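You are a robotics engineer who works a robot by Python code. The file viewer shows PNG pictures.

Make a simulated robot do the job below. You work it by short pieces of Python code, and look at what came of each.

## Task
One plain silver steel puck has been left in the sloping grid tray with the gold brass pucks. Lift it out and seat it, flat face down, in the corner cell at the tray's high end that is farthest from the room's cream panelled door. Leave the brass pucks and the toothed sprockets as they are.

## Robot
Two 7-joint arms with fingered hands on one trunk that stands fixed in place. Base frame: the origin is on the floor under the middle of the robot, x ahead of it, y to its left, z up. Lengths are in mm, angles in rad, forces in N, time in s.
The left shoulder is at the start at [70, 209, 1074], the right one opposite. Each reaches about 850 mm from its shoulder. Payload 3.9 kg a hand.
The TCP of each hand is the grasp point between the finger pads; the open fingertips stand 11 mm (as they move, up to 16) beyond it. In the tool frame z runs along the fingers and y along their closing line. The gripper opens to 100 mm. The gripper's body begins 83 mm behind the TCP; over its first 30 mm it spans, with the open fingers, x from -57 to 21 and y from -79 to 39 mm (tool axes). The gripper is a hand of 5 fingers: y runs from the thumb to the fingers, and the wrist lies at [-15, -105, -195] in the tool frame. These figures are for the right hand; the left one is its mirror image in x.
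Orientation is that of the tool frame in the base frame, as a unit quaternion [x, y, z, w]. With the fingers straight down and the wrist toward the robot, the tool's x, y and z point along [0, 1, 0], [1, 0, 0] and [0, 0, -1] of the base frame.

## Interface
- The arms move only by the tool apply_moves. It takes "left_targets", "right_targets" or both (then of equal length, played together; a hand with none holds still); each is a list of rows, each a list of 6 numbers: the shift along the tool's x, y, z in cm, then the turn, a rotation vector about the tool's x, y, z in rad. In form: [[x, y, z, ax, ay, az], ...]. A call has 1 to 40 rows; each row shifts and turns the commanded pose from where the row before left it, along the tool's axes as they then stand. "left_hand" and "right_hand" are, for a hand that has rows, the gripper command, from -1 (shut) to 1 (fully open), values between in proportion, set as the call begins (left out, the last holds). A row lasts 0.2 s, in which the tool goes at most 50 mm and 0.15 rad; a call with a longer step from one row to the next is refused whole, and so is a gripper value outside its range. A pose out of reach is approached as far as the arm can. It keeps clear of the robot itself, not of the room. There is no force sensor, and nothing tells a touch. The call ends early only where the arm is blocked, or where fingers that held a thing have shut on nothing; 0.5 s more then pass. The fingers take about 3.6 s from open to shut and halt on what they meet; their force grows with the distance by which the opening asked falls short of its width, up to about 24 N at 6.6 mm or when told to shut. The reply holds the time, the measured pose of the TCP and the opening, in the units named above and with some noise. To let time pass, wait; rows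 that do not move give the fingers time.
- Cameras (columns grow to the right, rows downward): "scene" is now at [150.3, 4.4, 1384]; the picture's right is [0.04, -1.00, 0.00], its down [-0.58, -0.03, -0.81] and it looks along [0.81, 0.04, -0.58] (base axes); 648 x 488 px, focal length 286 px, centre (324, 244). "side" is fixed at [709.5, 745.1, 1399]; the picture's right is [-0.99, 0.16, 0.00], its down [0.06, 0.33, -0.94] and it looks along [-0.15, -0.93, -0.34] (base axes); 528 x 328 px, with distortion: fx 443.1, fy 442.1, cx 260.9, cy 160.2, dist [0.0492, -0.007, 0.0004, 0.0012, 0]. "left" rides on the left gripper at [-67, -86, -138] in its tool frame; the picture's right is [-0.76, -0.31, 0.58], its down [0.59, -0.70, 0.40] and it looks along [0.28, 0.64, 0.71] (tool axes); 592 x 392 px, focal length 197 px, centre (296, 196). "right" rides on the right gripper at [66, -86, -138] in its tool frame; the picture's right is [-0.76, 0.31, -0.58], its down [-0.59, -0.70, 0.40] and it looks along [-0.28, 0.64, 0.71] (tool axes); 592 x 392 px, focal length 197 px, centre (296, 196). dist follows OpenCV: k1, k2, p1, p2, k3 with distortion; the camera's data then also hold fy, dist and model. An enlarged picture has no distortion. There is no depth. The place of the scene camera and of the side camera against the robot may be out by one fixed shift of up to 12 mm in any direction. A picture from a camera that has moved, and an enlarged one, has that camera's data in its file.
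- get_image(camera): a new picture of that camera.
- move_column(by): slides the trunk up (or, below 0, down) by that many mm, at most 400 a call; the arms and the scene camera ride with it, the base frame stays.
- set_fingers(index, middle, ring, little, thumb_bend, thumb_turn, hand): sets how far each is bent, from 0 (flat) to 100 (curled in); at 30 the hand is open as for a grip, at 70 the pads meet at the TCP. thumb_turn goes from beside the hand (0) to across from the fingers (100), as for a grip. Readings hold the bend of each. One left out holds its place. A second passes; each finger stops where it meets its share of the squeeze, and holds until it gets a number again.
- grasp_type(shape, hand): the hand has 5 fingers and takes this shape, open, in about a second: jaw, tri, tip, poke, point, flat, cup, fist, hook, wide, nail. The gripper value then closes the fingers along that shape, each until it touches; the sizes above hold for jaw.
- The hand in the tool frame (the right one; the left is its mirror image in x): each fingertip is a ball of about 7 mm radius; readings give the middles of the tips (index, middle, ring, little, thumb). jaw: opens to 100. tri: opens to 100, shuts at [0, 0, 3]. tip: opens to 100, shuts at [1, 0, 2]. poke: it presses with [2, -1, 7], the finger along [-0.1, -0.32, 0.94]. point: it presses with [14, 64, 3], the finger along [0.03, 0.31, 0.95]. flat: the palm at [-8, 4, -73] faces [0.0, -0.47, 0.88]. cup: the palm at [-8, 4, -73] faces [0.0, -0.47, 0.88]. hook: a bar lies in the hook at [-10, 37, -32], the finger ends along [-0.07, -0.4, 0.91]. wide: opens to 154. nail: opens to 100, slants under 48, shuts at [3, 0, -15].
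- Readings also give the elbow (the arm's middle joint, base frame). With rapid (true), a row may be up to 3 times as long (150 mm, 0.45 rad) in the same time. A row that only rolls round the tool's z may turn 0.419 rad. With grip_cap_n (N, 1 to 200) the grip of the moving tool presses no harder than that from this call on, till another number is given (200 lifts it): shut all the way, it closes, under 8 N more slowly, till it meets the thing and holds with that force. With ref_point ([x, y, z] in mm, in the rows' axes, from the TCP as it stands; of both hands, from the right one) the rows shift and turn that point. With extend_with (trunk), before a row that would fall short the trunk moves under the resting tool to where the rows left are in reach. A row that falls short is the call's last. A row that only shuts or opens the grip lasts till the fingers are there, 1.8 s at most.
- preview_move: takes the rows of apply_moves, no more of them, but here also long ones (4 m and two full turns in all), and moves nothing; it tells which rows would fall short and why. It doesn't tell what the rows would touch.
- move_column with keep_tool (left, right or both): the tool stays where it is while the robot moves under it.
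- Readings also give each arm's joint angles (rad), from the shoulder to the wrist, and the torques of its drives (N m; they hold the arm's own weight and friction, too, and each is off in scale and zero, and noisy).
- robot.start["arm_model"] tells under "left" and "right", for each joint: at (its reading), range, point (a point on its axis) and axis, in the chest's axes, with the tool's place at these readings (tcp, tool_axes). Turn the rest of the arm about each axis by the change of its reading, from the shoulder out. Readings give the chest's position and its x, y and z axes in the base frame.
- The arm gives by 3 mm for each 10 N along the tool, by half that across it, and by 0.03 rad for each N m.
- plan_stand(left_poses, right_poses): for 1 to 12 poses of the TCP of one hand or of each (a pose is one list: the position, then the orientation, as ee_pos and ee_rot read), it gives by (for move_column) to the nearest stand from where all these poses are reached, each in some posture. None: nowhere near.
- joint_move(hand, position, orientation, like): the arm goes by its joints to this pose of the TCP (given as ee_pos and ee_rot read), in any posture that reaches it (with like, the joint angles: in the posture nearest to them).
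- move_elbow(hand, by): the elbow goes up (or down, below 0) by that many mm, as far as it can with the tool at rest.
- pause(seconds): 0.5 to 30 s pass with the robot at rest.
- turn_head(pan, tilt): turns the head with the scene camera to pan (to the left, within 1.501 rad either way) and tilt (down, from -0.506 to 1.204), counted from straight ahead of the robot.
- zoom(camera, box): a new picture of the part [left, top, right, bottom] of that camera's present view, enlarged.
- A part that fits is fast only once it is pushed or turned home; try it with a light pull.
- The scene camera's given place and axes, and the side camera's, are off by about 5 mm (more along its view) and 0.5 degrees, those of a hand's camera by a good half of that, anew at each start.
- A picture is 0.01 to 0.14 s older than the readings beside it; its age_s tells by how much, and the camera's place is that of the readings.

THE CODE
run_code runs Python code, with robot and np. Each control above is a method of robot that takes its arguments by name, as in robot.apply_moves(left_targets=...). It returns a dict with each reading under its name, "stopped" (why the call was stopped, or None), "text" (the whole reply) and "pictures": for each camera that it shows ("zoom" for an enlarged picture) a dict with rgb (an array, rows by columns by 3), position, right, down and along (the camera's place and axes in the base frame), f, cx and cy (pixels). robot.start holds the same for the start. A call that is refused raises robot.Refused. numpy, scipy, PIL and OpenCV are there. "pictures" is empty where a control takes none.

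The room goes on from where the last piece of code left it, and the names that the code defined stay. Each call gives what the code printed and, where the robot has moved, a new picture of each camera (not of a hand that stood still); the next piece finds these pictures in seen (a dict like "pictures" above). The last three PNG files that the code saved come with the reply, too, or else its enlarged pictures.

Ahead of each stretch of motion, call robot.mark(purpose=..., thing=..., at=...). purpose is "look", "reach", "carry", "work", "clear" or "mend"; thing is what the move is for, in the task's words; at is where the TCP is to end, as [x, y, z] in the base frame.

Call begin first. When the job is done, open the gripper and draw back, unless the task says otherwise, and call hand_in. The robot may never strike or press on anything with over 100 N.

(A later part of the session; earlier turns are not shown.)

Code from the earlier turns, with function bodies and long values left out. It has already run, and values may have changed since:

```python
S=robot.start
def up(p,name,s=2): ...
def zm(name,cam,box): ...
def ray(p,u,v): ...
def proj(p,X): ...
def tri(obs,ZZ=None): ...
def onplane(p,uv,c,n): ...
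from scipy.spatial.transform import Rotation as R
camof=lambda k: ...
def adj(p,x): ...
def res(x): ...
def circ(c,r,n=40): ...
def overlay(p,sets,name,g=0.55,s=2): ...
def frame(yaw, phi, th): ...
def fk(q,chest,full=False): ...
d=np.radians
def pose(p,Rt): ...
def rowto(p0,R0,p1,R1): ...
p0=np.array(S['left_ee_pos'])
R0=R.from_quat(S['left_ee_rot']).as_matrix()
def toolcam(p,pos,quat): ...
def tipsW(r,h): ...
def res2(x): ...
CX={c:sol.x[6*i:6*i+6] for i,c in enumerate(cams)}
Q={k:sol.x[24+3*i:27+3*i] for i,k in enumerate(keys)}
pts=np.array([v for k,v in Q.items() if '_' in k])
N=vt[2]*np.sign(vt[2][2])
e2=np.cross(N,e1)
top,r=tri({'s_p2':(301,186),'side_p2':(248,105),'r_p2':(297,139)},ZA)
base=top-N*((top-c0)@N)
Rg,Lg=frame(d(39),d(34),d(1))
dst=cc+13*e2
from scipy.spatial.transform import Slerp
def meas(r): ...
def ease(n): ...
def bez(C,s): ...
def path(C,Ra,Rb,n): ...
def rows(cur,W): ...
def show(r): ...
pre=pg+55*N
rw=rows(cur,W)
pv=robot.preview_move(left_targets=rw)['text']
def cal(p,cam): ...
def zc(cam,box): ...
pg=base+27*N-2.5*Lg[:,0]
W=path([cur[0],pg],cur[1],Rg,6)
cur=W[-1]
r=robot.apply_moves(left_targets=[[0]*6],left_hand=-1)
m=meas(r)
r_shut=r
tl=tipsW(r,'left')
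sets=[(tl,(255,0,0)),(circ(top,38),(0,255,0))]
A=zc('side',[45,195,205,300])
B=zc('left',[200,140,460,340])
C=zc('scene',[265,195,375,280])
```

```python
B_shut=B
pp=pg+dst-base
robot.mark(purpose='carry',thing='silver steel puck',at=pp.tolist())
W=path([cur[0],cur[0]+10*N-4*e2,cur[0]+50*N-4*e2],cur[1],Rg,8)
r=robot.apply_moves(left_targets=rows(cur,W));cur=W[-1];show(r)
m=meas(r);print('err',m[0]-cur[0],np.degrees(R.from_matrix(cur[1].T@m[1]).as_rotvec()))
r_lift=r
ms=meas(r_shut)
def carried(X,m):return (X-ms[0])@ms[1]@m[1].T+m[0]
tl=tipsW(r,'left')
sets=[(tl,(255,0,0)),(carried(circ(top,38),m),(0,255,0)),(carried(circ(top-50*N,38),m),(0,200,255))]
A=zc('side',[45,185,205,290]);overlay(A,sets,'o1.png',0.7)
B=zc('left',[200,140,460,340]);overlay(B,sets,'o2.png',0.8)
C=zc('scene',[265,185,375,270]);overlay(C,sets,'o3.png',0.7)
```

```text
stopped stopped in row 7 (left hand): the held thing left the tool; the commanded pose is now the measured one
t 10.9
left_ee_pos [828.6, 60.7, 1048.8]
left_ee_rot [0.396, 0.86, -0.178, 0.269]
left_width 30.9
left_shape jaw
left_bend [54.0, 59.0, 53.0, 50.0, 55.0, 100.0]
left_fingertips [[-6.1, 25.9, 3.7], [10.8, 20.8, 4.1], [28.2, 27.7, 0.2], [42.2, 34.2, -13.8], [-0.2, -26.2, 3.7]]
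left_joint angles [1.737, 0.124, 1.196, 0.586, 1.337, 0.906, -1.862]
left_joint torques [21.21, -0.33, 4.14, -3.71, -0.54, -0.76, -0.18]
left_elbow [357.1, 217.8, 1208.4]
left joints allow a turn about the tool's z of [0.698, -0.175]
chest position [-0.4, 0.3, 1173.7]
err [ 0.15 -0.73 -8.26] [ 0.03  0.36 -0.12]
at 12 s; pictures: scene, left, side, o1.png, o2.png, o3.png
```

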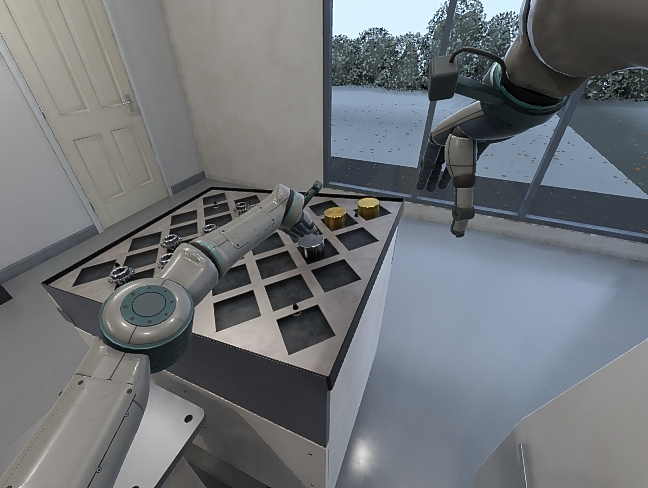

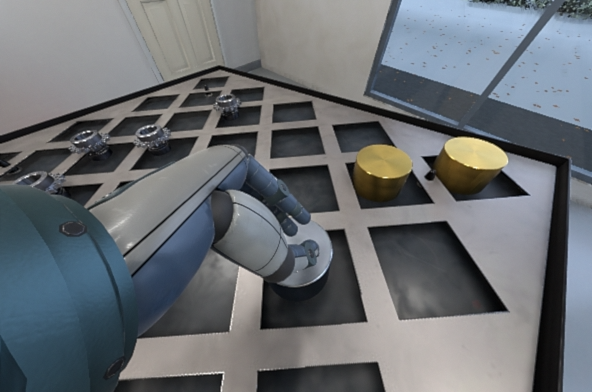

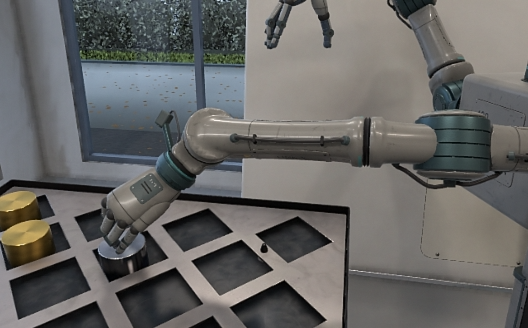

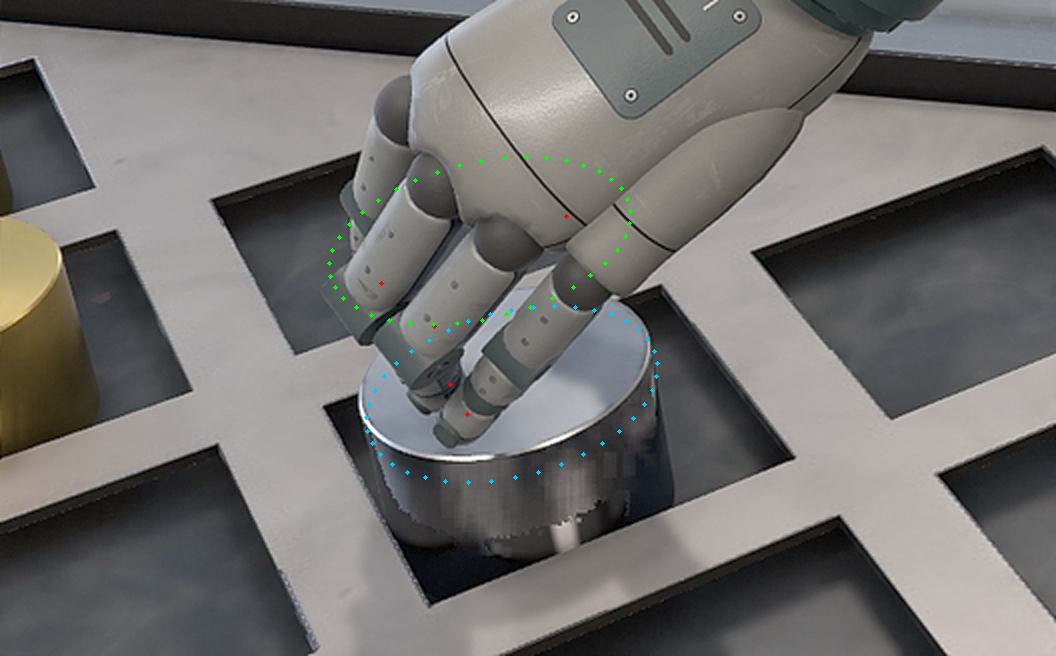

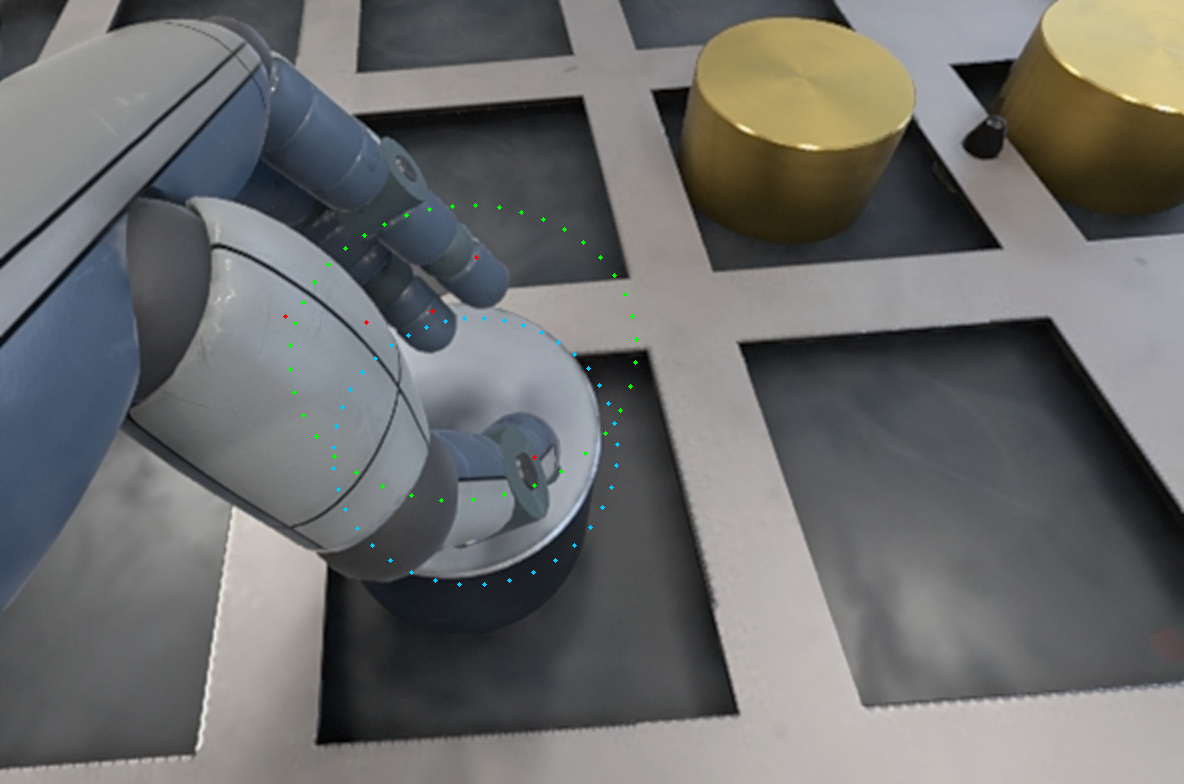

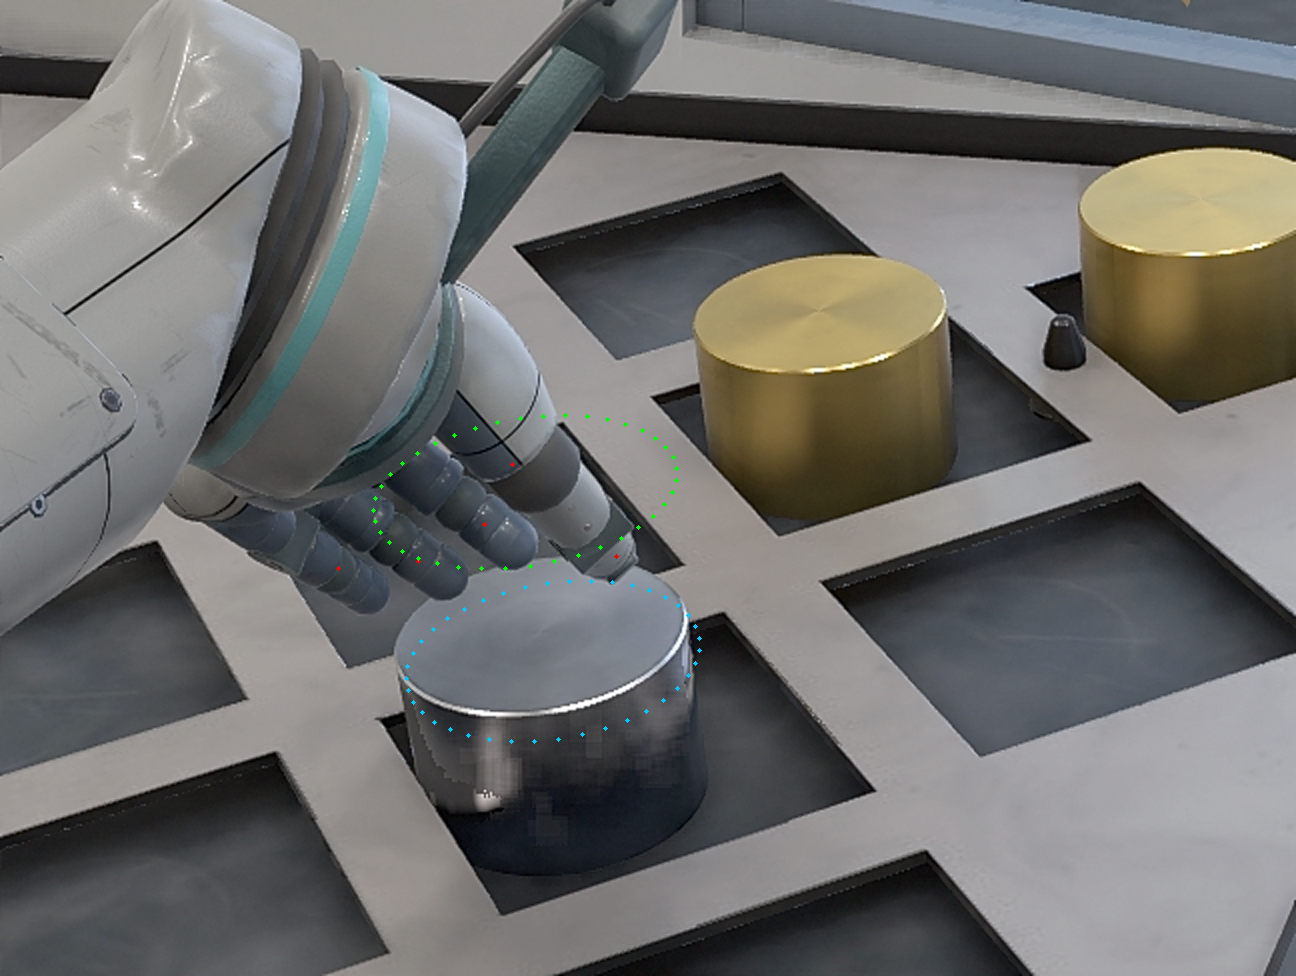

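```python
print(r_shut['text']);print(r_lift['text'])
Cs=zc('scene',[265,195,375,280])
TT={'B':B_shut,'C':Cs}
for nm,o in {'th MCP':{'B':(190,262),'C':(283,255)},'th IP':{'B':(262,283),'C':(325,297)},'th tip':{'B':(280,261),'C':(330,300)}}.items():
    X,e=tri(o,TT);print(nm,(X-ms[0])@ms[1],(X-base)@Lg*[1,1,-1],e)
A=zc('side',[75,222,175,290]);C=zc('scene',[275,215,355,275])
sets=[(circ(top,38),(0,255,0))]
overlay(A,sets,'o1.png',0.7);overlay(C,sets,'o2.png',0.7)
cur=meas(r_lift)
for yaw,phi,th in [(36,30,1.5),(37,31,1),(39,34,-1),(34,28,2)]:
    R2,L2=frame(d(yaw),d(phi),d(th));p2=base+22*N+1*L2[:,0]+2*L2[:,1]
    w=p2+R2@np.array([15,-105,-195])
    W=[cur,(p2+45*N,R2),(p2,R2),(p2+45*N,R2)]
    print(yaw,phi,th,np.linalg.norm(w-[70,208.7,1173.7]),robot.preview_move(left_targets=rows(W[0],W[1:]))['text'].split('\n')[0])
    print((p2+np.array(S['left_fingertips'])@R2.T-base)@L2*[1,1,-1])
```

```text
t: 9.0
left_ee_pos: [827.1, 56.9, 1007.6]
left_ee_rot: [0.397, 0.859, -0.177, 0.269]
left_width: 72.6
left_shape: jaw
left_bend: [40.0, 41.0, 42.0, 42.0, 43.0, 99.0]
left_fingertips: [[-6.0, 44.8, 2.5], [12.5, 43.4, 3.8], [27.3, 42.7, 1.7], [43.3, 43.2, -15.3], [0.3, -38.2, 2.9]]
left_joint angles: [1.676, 0.124, 1.176, 0.6, 1.307, 0.834, -1.787]
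left_joint torques: [21.86, 1.8, 3.99, -4.92, -0.69, -0.76, -0.15]
left_elbow: [359.9, 217.7, 1192.4]
right_ee_pos: [479.6, -137.7, 1317.5]
right_ee_rot: [0.676, 0.737, 0.0, 0.0]
right_width: 99.8
right_shape: jaw
right_bend: [30.0, 30.0, 30.0, 30.0, 30.0, 98.0]
right_fingertips: [[6.1, 55.3, 0.0], [-11.0, 56.6, 4.1], [-28.5, 57.4, -0.5], [-43.1, 53.6, -21.7], [-0.5, -57.8, 2.9]]
right_joint angles: [2.96, 0.67, 0.86, 1.696, -0.525, -1.559, 1.136]
right_joint torques: [9.06, -2.71, 4.94, -6.97, -0.4, 0.33, 0.03]
right_elbow: [133.4, -368.7, 1408.1]
left joints allow a turn about the tool's z of: [0.524, -0.175]
trunk travel left (down, up): [-815.0, 25.0]
chest position: [-0.4, -0.2, 1173.7]
chest axes: [[1.0, -0.0001, 0.0006], [0.0001, 1.0, 0.0002], [-0.0006, -0.0002, 1.0]]
head pan, tilt: [0.044, 0.623]
t: 10.9
left_ee_pos: [828.6, 60.7, 1048.8]
left_ee_rot: [0.396, 0.86, -0.178, 0.269]
left_width: 30.9
left_shape: jaw
left_bend: [54.0, 59.0, 53.0, 50.0, 55.0, 100.0]
left_fingertips: [[-6.1, 25.9, 3.7], [10.8, 20.8, 4.1], [28.2, 27.7, 0.2], [42.2, 34.2, -13.8], [-0.2, -26.2, 3.7]]
left_joint angles: [1.737, 0.124, 1.196, 0.586, 1.337, 0.906, -1.862]
left_joint torques: [21.21, -0.33, 4.14, -3.71, -0.54, -0.76, -0.18]
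left_elbow: [357.1, 217.8, 1208.4]
right_ee_pos: [479.6, -137.2, 1317.6]
right_ee_rot: [0.676, 0.737, 0.0, 0.0]
right_width: 99.8
right_shape: jaw
right_bend: [30.0, 30.0, 30.0, 30.0, 30.0, 98.0]
right_fingertips: [[6.1, 55.3, 0.0], [-11.0, 56.6, 4.1], [-28.5, 57.4, -0.5], [-43.1, 53.6, -21.7], [-0.5, -57.8, 2.9]]
right_joint angles: [2.96, 0.672, 0.86, 1.696, -0.525, -1.559, 1.136]
right_joint torques: [9.26, -3.32, 4.92, -7.12, -0.49, 0.36, 0.01]
right_elbow: [133.4, -368.7, 1408.1]
left joints allow a turn about the tool's z of: [0.698, -0.175]
trunk travel left (down, up): [-815.0, 25.0]
chest position: [-0.4, 0.3, 1173.7]
chest axes: [[1.0, 0.0, 0.0006], [0.0, 1.0, -0.0002], [-0.0006, 0.0002, 1.0]]
head pan, tilt: [0.044, 0.623]
stopped in row 7 (left hand): the held thing left the tool; the commanded pose is now the measured one
th MCP [ -0.36 -48.12 -51.96] [ 24.43 -50.82  69.93] {'B': [5.8, 3.0], 'C': [-3.6, -0.6]}
th IP [  1.53 -49.43 -12.86] [  4.37 -51.53  36.3 ] {'B': [2.6, 0.8], 'C': [-1.8, 0.2]}
th tip [ -0.53 -40.3    1.6 ] [ -5.36 -42.2   25.57] {'B': [-0.6, -0.1], 'C': [0.6, 0.0]}
36 30 1.5 619.312416380706 every row is in reach
[[ -4.09  57.21  26.04]
 [  8.7   58.82  14.42]
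 [ 25.15  60.65   9.36]
 [ 49.21  55.78  19.71]
 [ -0.19 -55.61  17.83]]
37 31 1 618.2494452412886 every row is in reach
[[ -4.04  57.24  25.64]
 [  8.54  58.75  13.79]
 [ 24.9   60.55   8.43]
 [ 49.14  55.77  18.4 ]
 [ -0.24 -55.65  18.35]]
39 34 -1 615.7873270862108 every row is in reach
[[ -3.89  57.34  23.97]
 [  8.05  58.42  11.43]
 [ 24.1   60.01   5.16]
 [ 48.83  55.57  14.01]
 [ -0.37 -55.74  20.44]]
34 28 2 622.3207915362892 every row is in reach
[[ -4.17  57.18  26.34]
 [  9.01  58.87  15.19]
 [ 25.63  60.73  10.72]
 [ 49.31  55.74  21.86]
 [ -0.1  -55.57  17.29]]
at 12 s; pictures: scene, left, side, o1.png, o2.png
```

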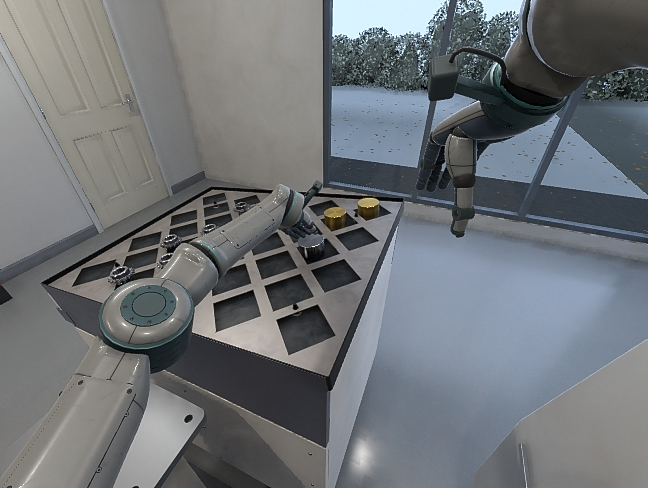

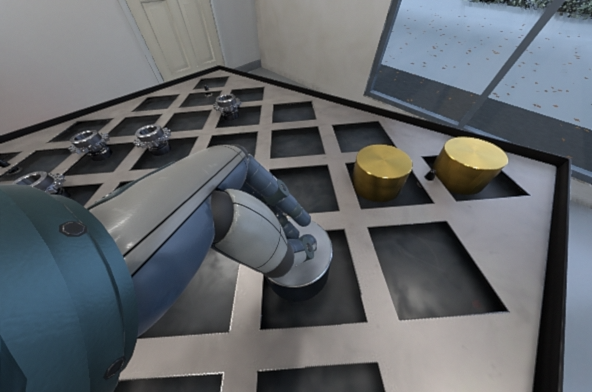

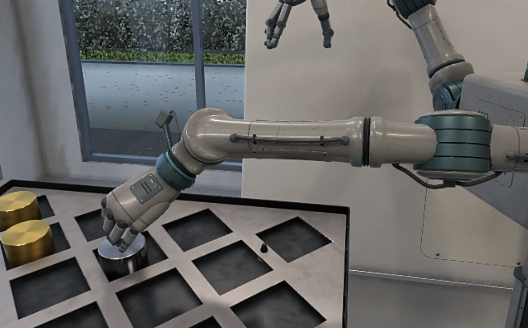

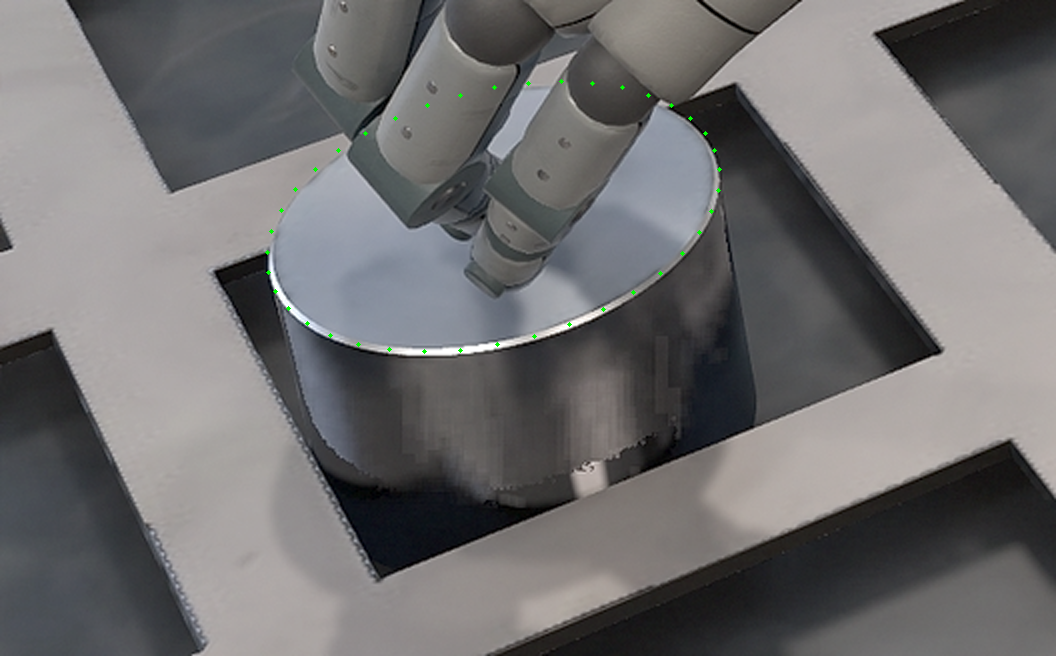

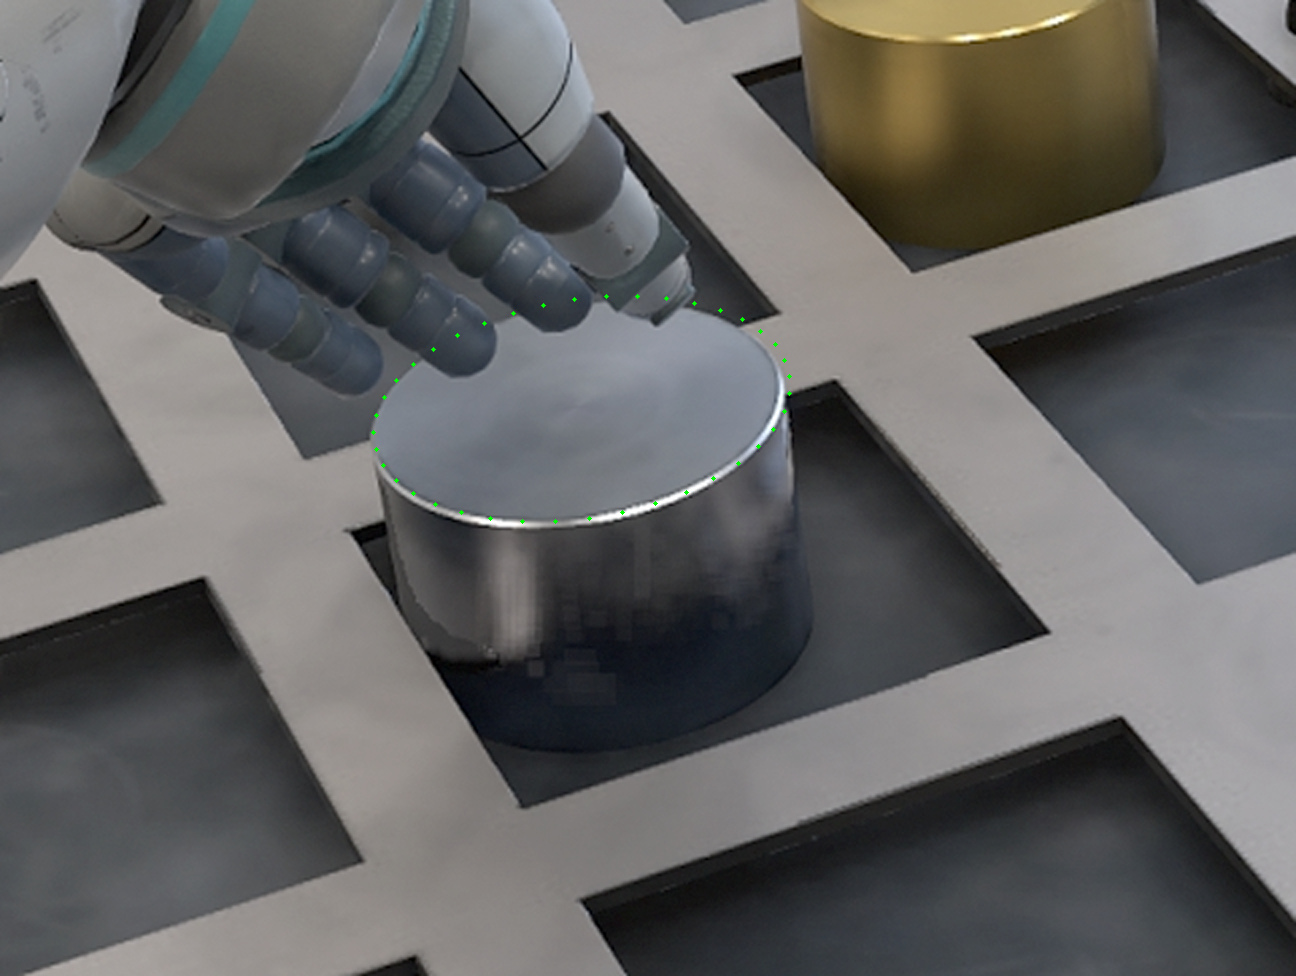

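```python
Rg,Lg=frame(d(36),d(30),d(1.5));pg=base+22*N+1*Lg[:,0]+2*Lg[:,1]
def brief(r,tag=''):
    m=meas(r)
    print(tag,'t',r['t'],r['stopped'],'w',r['left_width'],'bend',r['left_bend'],'err(level)',(m[0]-cur[0])@Lg*[1,1,-1],np.degrees(R.from_matrix(cur[1].T@m[1]).as_rotvec()))
    print('   tips',r['left_fingertips']);print('   tq',r['left_joint torques'])
robot.mark(purpose='mend',thing='silver steel puck',at=pg.tolist())
W=path([cur[0],pg+46*N],cur[1],Rg,17)
r=robot.apply_moves(left_targets=rows(cur,W),left_hand=1);cur=W[-1];brief(r,'open')
assert not r['stopped'] and r['left_width']>88
W=path([cur[0],pg],cur[1],Rg,6)
r=robot.apply_moves(left_targets=rows(cur,W));cur=W[-1];brief(r,'down');r_open=r
assert not r['stopped'] and np.linalg.norm(meas(r)[0]-cur[0])<3
r=robot.apply_moves(left_targets=[[0]*6],left_hand=-1);brief(r,'shut')
r=robot.pause(seconds=1.0);brief(r,'wait');r_shut=r;ms=meas(r)
tl=tipsW(r,'left');print((tl-base)@Lg*[1,1,-1])
sets=[(tl,(255,0,0)),(circ(top,38),(0,255,0))]
A=zc('side',[45,195,205,300]);overlay(A,sets,'o1.png',0.8)
B_shut=zc('left',[200,140,460,340]);overlay(B_shut,sets,'o2.png',0.8)
C=zc('right',[185,105,275,165]);overlay(C,sets,'o3.png',0.7)
```

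```text
open t 16.4 None w 99.3 bend [30.0, 30.0, 29.0, 31.0, 29.0, 98.0] err(level) [-0.29  0.18 -0.49] [ 0.09 -0.1   0.02]
   tips [[-5.7, 56.5, 0.0], [11.7, 56.9, 3.9], [28.2, 58.2, 0.5], [42.8, 53.7, -20.5], [-0.4, -58.0, 2.0]]
   tq [22.59, -0.13, 3.29, -3.53, -0.48, -0.75, -0.15]
down t 18.1 None w 99.3 bend [30.0, 30.0, 29.0, 31.0, 29.0, 98.0] err(level) [-0.52 -0.12  1.01] [ 0.09 -0.1   0.02]
   tips [[-5.7, 56.5, 0.0], [11.7, 56.9, 3.9], [28.2, 58.2, 0.5], [42.8, 53.7, -20.5], [-0.4, -58.0, 2.0]]
   tq [21.78, -0.55, 3.51, -4.36, -0.54, -0.84, -0.15]
shut t 20.0 None w 65.3 bend [43.0, 44.0, 48.0, 49.0, 42.0, 99.0] err(level) [0.14 0.8  2.16] [ 0.18 -0.15 -0.01]
   tips [[-7.2, 42.3, 2.6], [10.7, 40.0, 3.8], [27.6, 34.7, 0.3], [42.7, 34.6, -12.5], [0.5, -44.4, 3.7]]
   tq [20.44, -0.88, 3.95, -3.09, -0.2, -0.3, -0.34]
wait t 21.0 None w 61.6 bend [44.0, 44.0, 49.0, 50.0, 44.0, 99.0] err(level) [0.32 0.55 2.15] [ 0.46 -0.13  0.02]
   tips [[-6.0, 40.5, 2.7], [10.7, 40.0, 3.8], [28.5, 33.4, 1.3], [42.7, 34.6, -12.5], [-0.8, -44.1, 4.3]]
   tq [20.4, -1.19, 3.72, -2.34, -0.21, -0.29, -0.25]
[[ -5.4   43.01  25.61]
 [  8.5   42.75  16.27]
 [ 25.17  36.35   9.37]
 [ 44.38  37.54  14.2 ]
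 [ -1.34 -41.48  19.97]]
at 21 s; pictures: scene, left, side, o1.png, o2.png, o3.png
```

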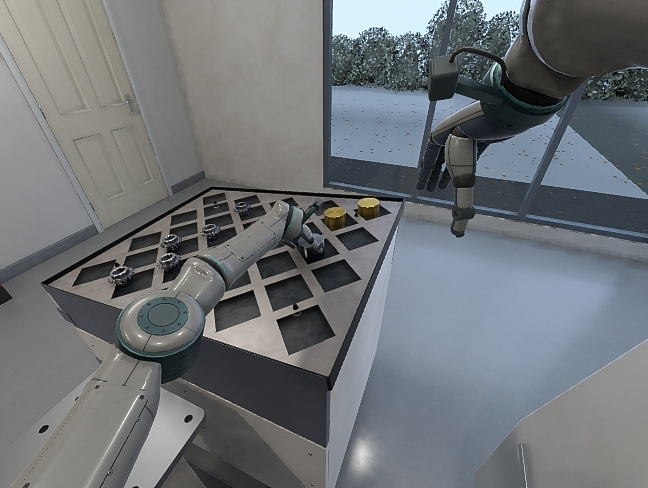

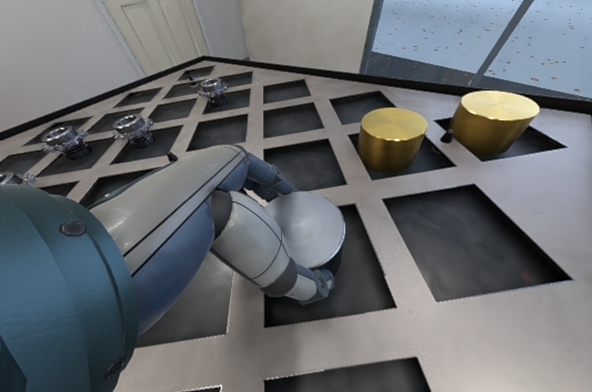

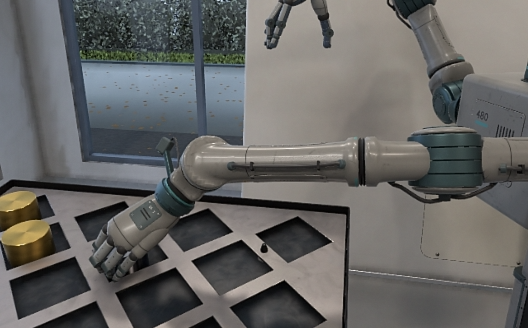

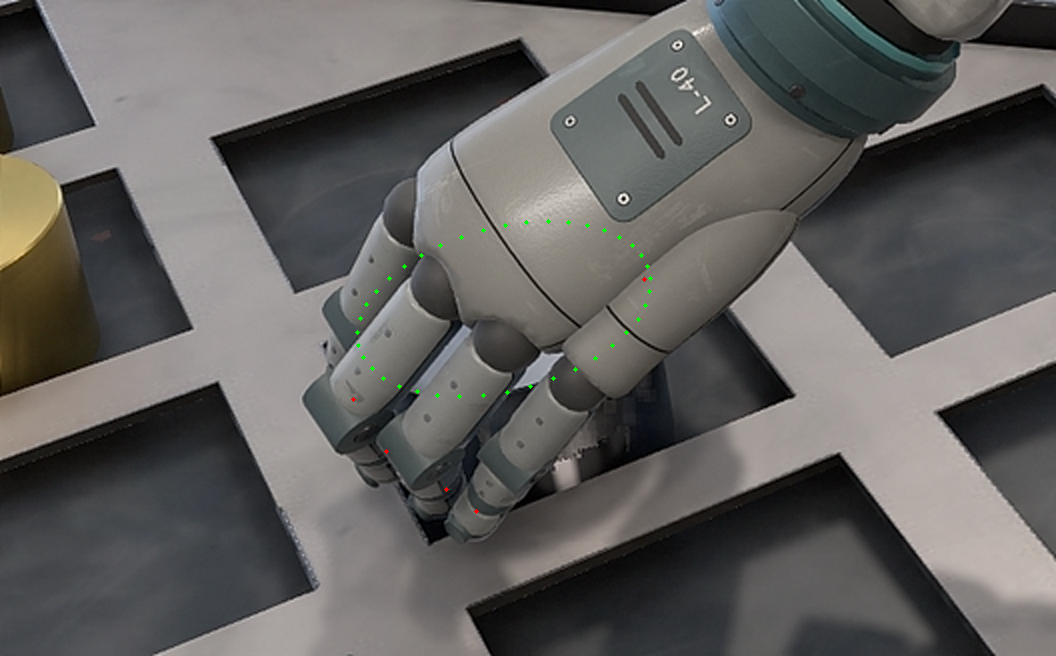

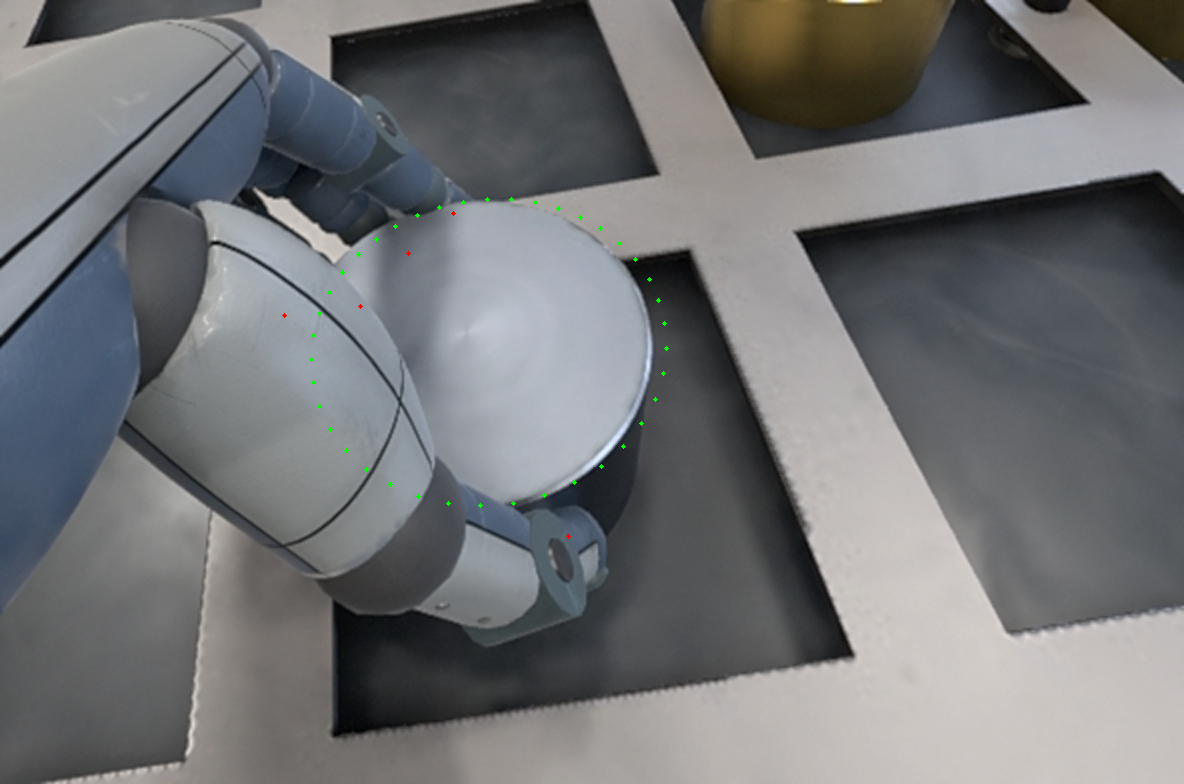

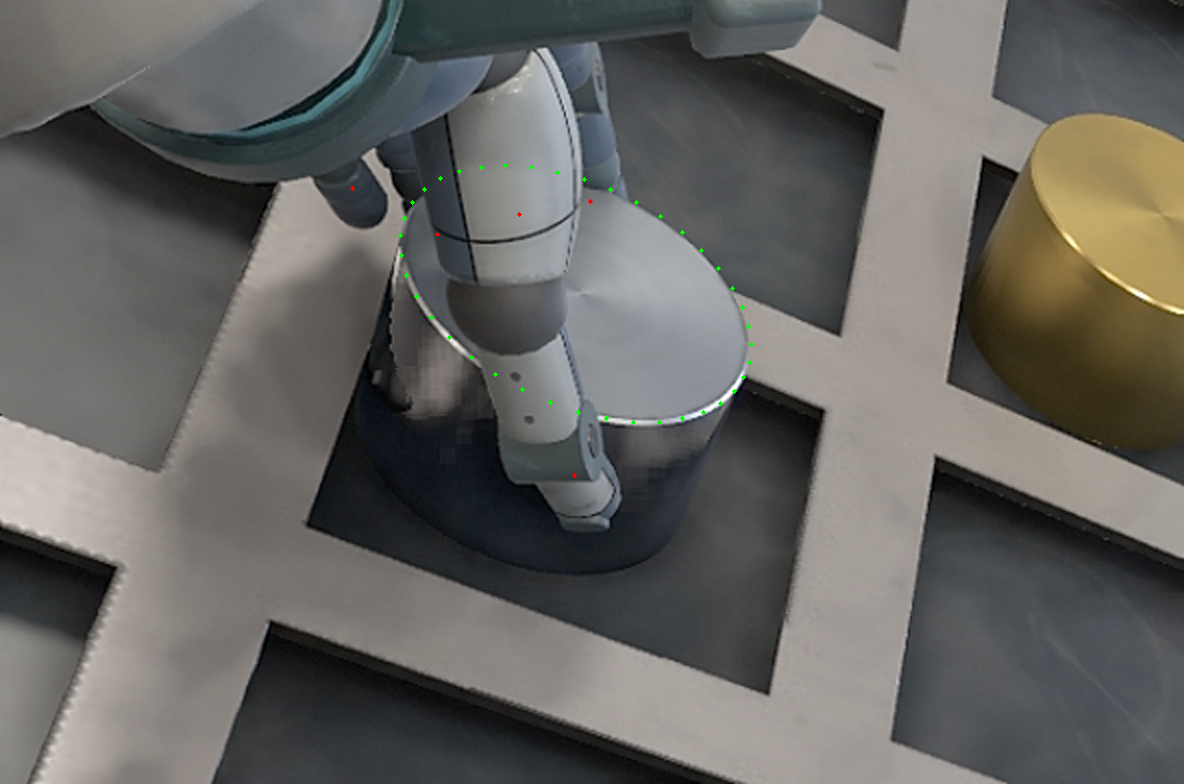

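```python
pp=pg+dst-base
robot.mark(purpose='carry',thing='silver steel puck',at=pp.tolist())
W=path([cur[0],cur[0]+14*N-1.5*e2],cur[1],Rg,7)
r=robot.apply_moves(left_targets=rows(cur,W));cur=W[-1];brief(r,'lift');r_l1=r
m=meas(r);tl=tipsW(r,'left')
sets=[(circ(top,38),(255,0,0)),(carried(circ(top,38),m),(0,255,0)),(carried(circ(top-50*N,38),m),(0,200,255))]
A=zc('scene',[275,215,355,275]);overlay(A,sets,'o1.png',0.7)
B=zc('left',[200,140,460,340]);overlay(B,sets[1:],'o2.png',0.8)
C=zc('right',[185,105,275,165]);overlay(C,sets,'o3.png',0.7)
```

```text
lift t 22.8 None w 61.4 bend [44.0, 44.0, 49.0, 50.0, 44.0, 100.0] err(level) [-3.84  1.87 -6.85] [ 0.14 -0.01  0.  ]
   tips [[-4.6, 40.0, 4.9], [11.3, 39.9, 4.1], [29.3, 33.6, 0.0], [42.7, 34.6, -12.5], [1.5, -44.1, 3.8]]
   tq [36.32, 1.17, 7.91, -7.48, -0.96, -2.94, 0.34]
at 23 s; pictures: scene, left, side, o1.png, o2.png, o3.png
```

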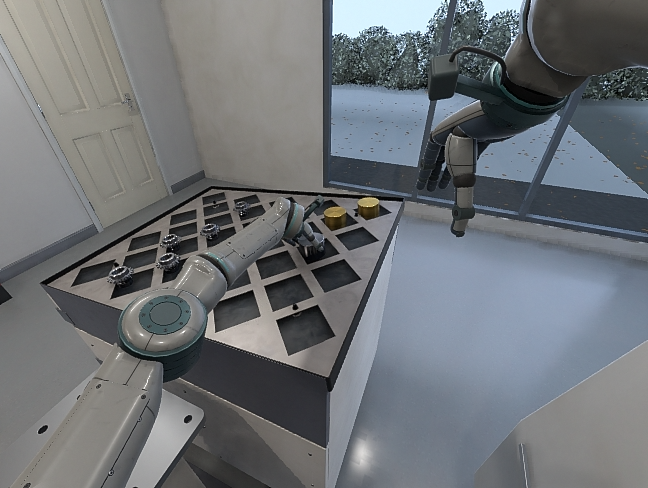

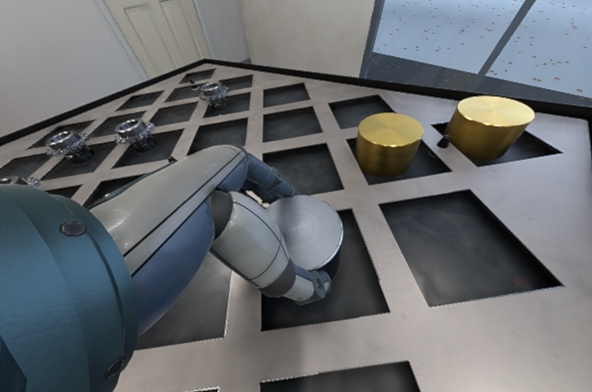

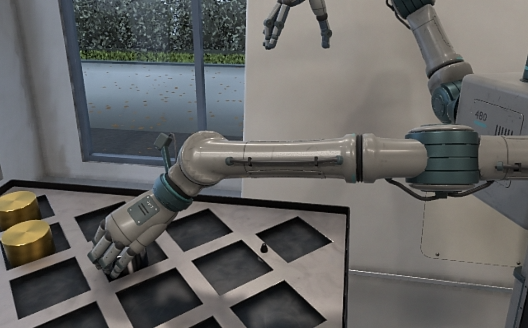

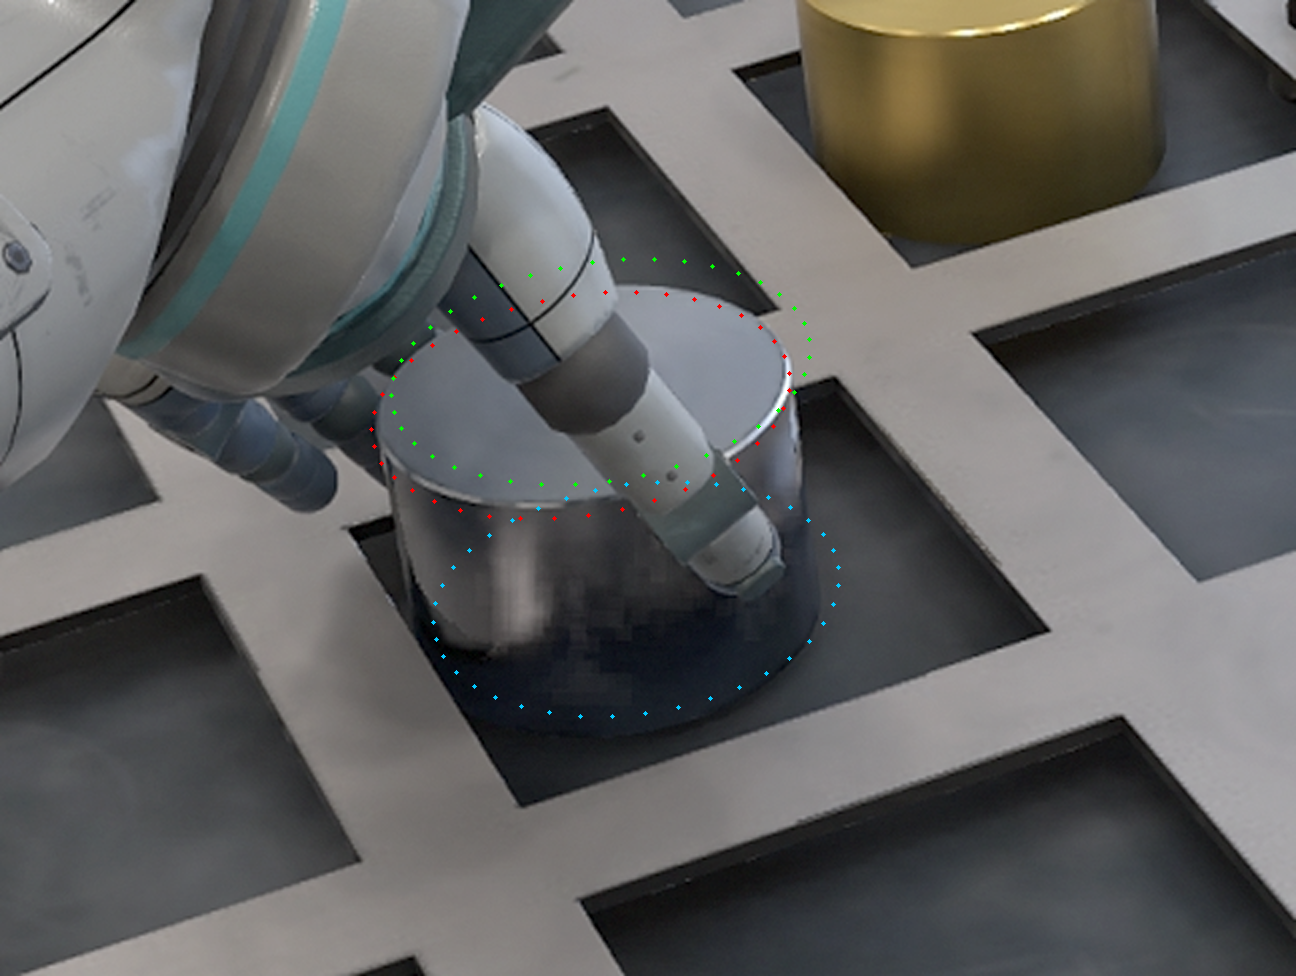

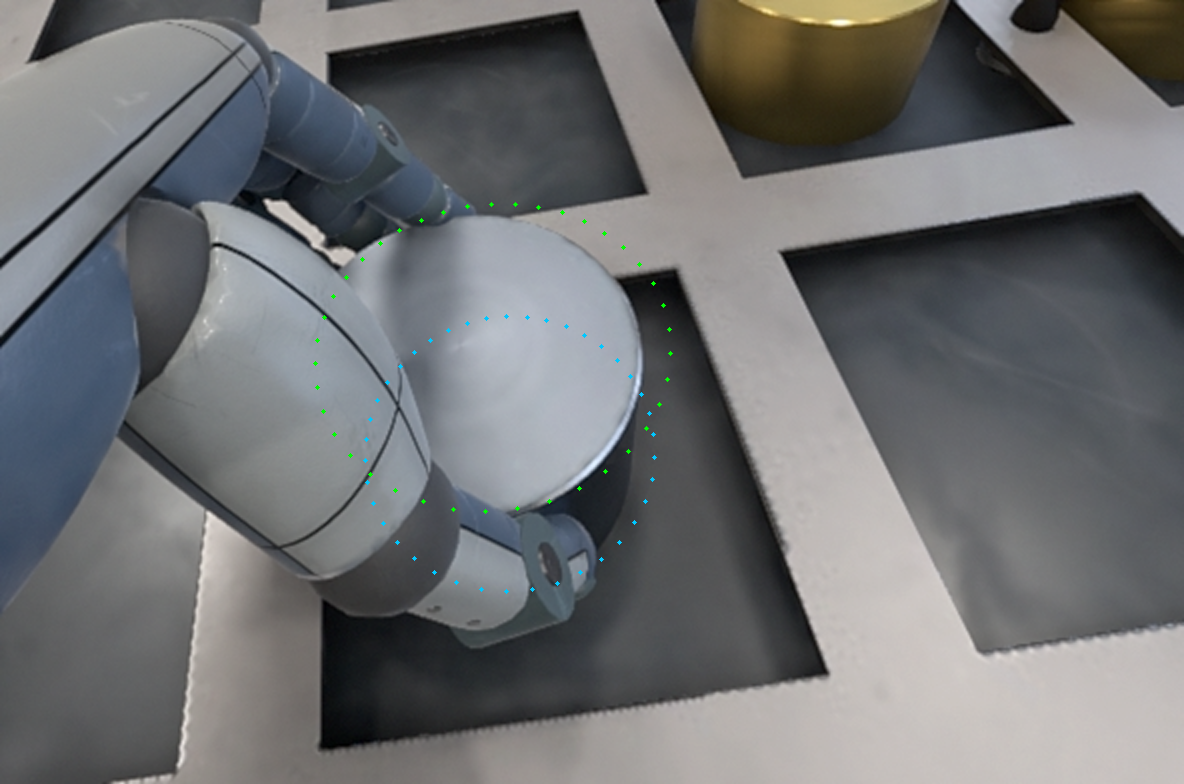

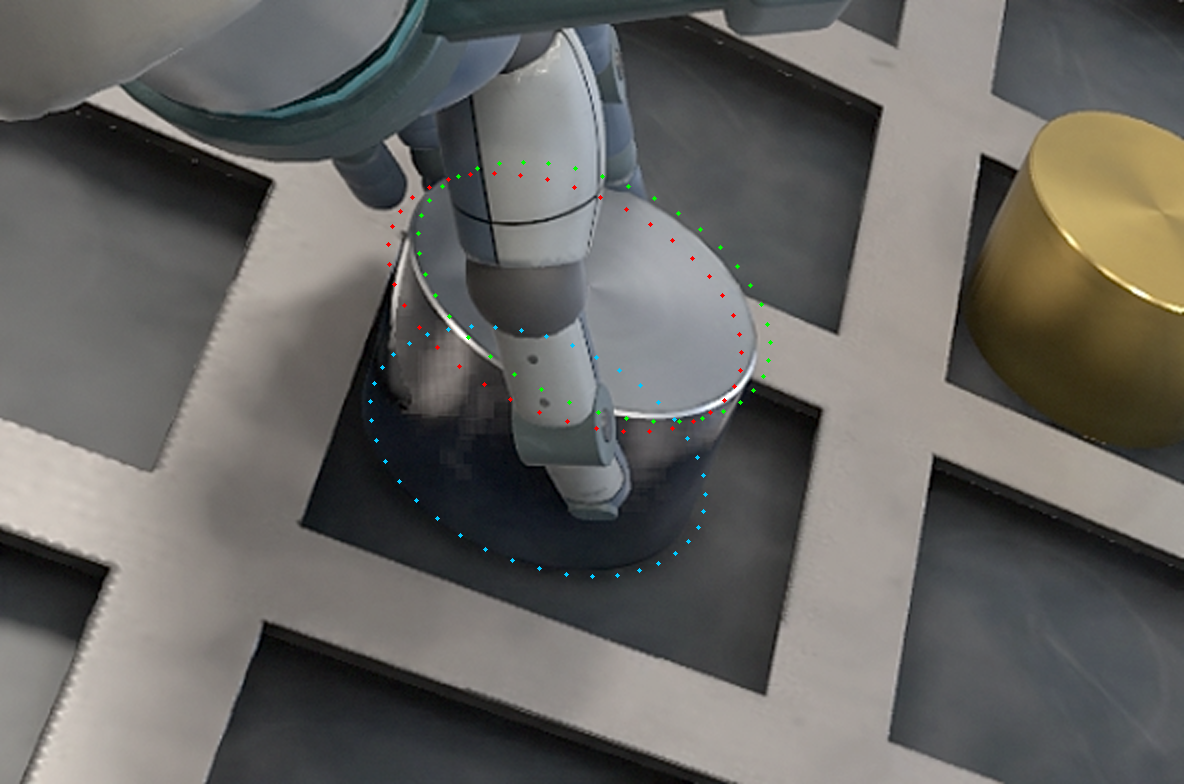

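```python
B1=B
W=path([cur[0],cur[0]+28*N-1.5*e2],cur[1],Rg,8)
r=robot.apply_moves(left_targets=rows(cur,W));cur=W[-1];brief(r,'lift');r_l2=r
m=meas(r)
sets=[(carried(circ(top,38),m),(0,255,0)),(carried(circ(top-50*N,38),m),(0,200,255))]
A2=zc('scene',[275,208,355,268]);overlay(A2,sets,'o1.png',0.7)
B2=zc('left',[200,140,460,340]);overlay(B2,sets,'o2.png',0.8)
D2=zc('side',[55,200,185,290]);overlay(D2,sets,'o3.png',0.7)
C2=zc('right',[185,105,275,165])
```

```text
lift t 24.9 None w 60.3 bend [44.0, 43.0, 48.0, 50.0, 45.0, 100.0] err(level) [-2.3   2.24 -3.14] [ 0.14 -0.01  0.  ]
   tips [[-5.4, 39.9, 2.6], [11.3, 39.9, 4.1], [27.7, 35.2, 0.0], [42.7, 34.6, -12.5], [3.1, -43.5, 4.2]]
   tq [34.6, -0.18, 7.34, -6.85, -0.66, -2.67, 0.32]
at 25 s; pictures: scene, left, side, o1.png, o2.png, o3.png
```

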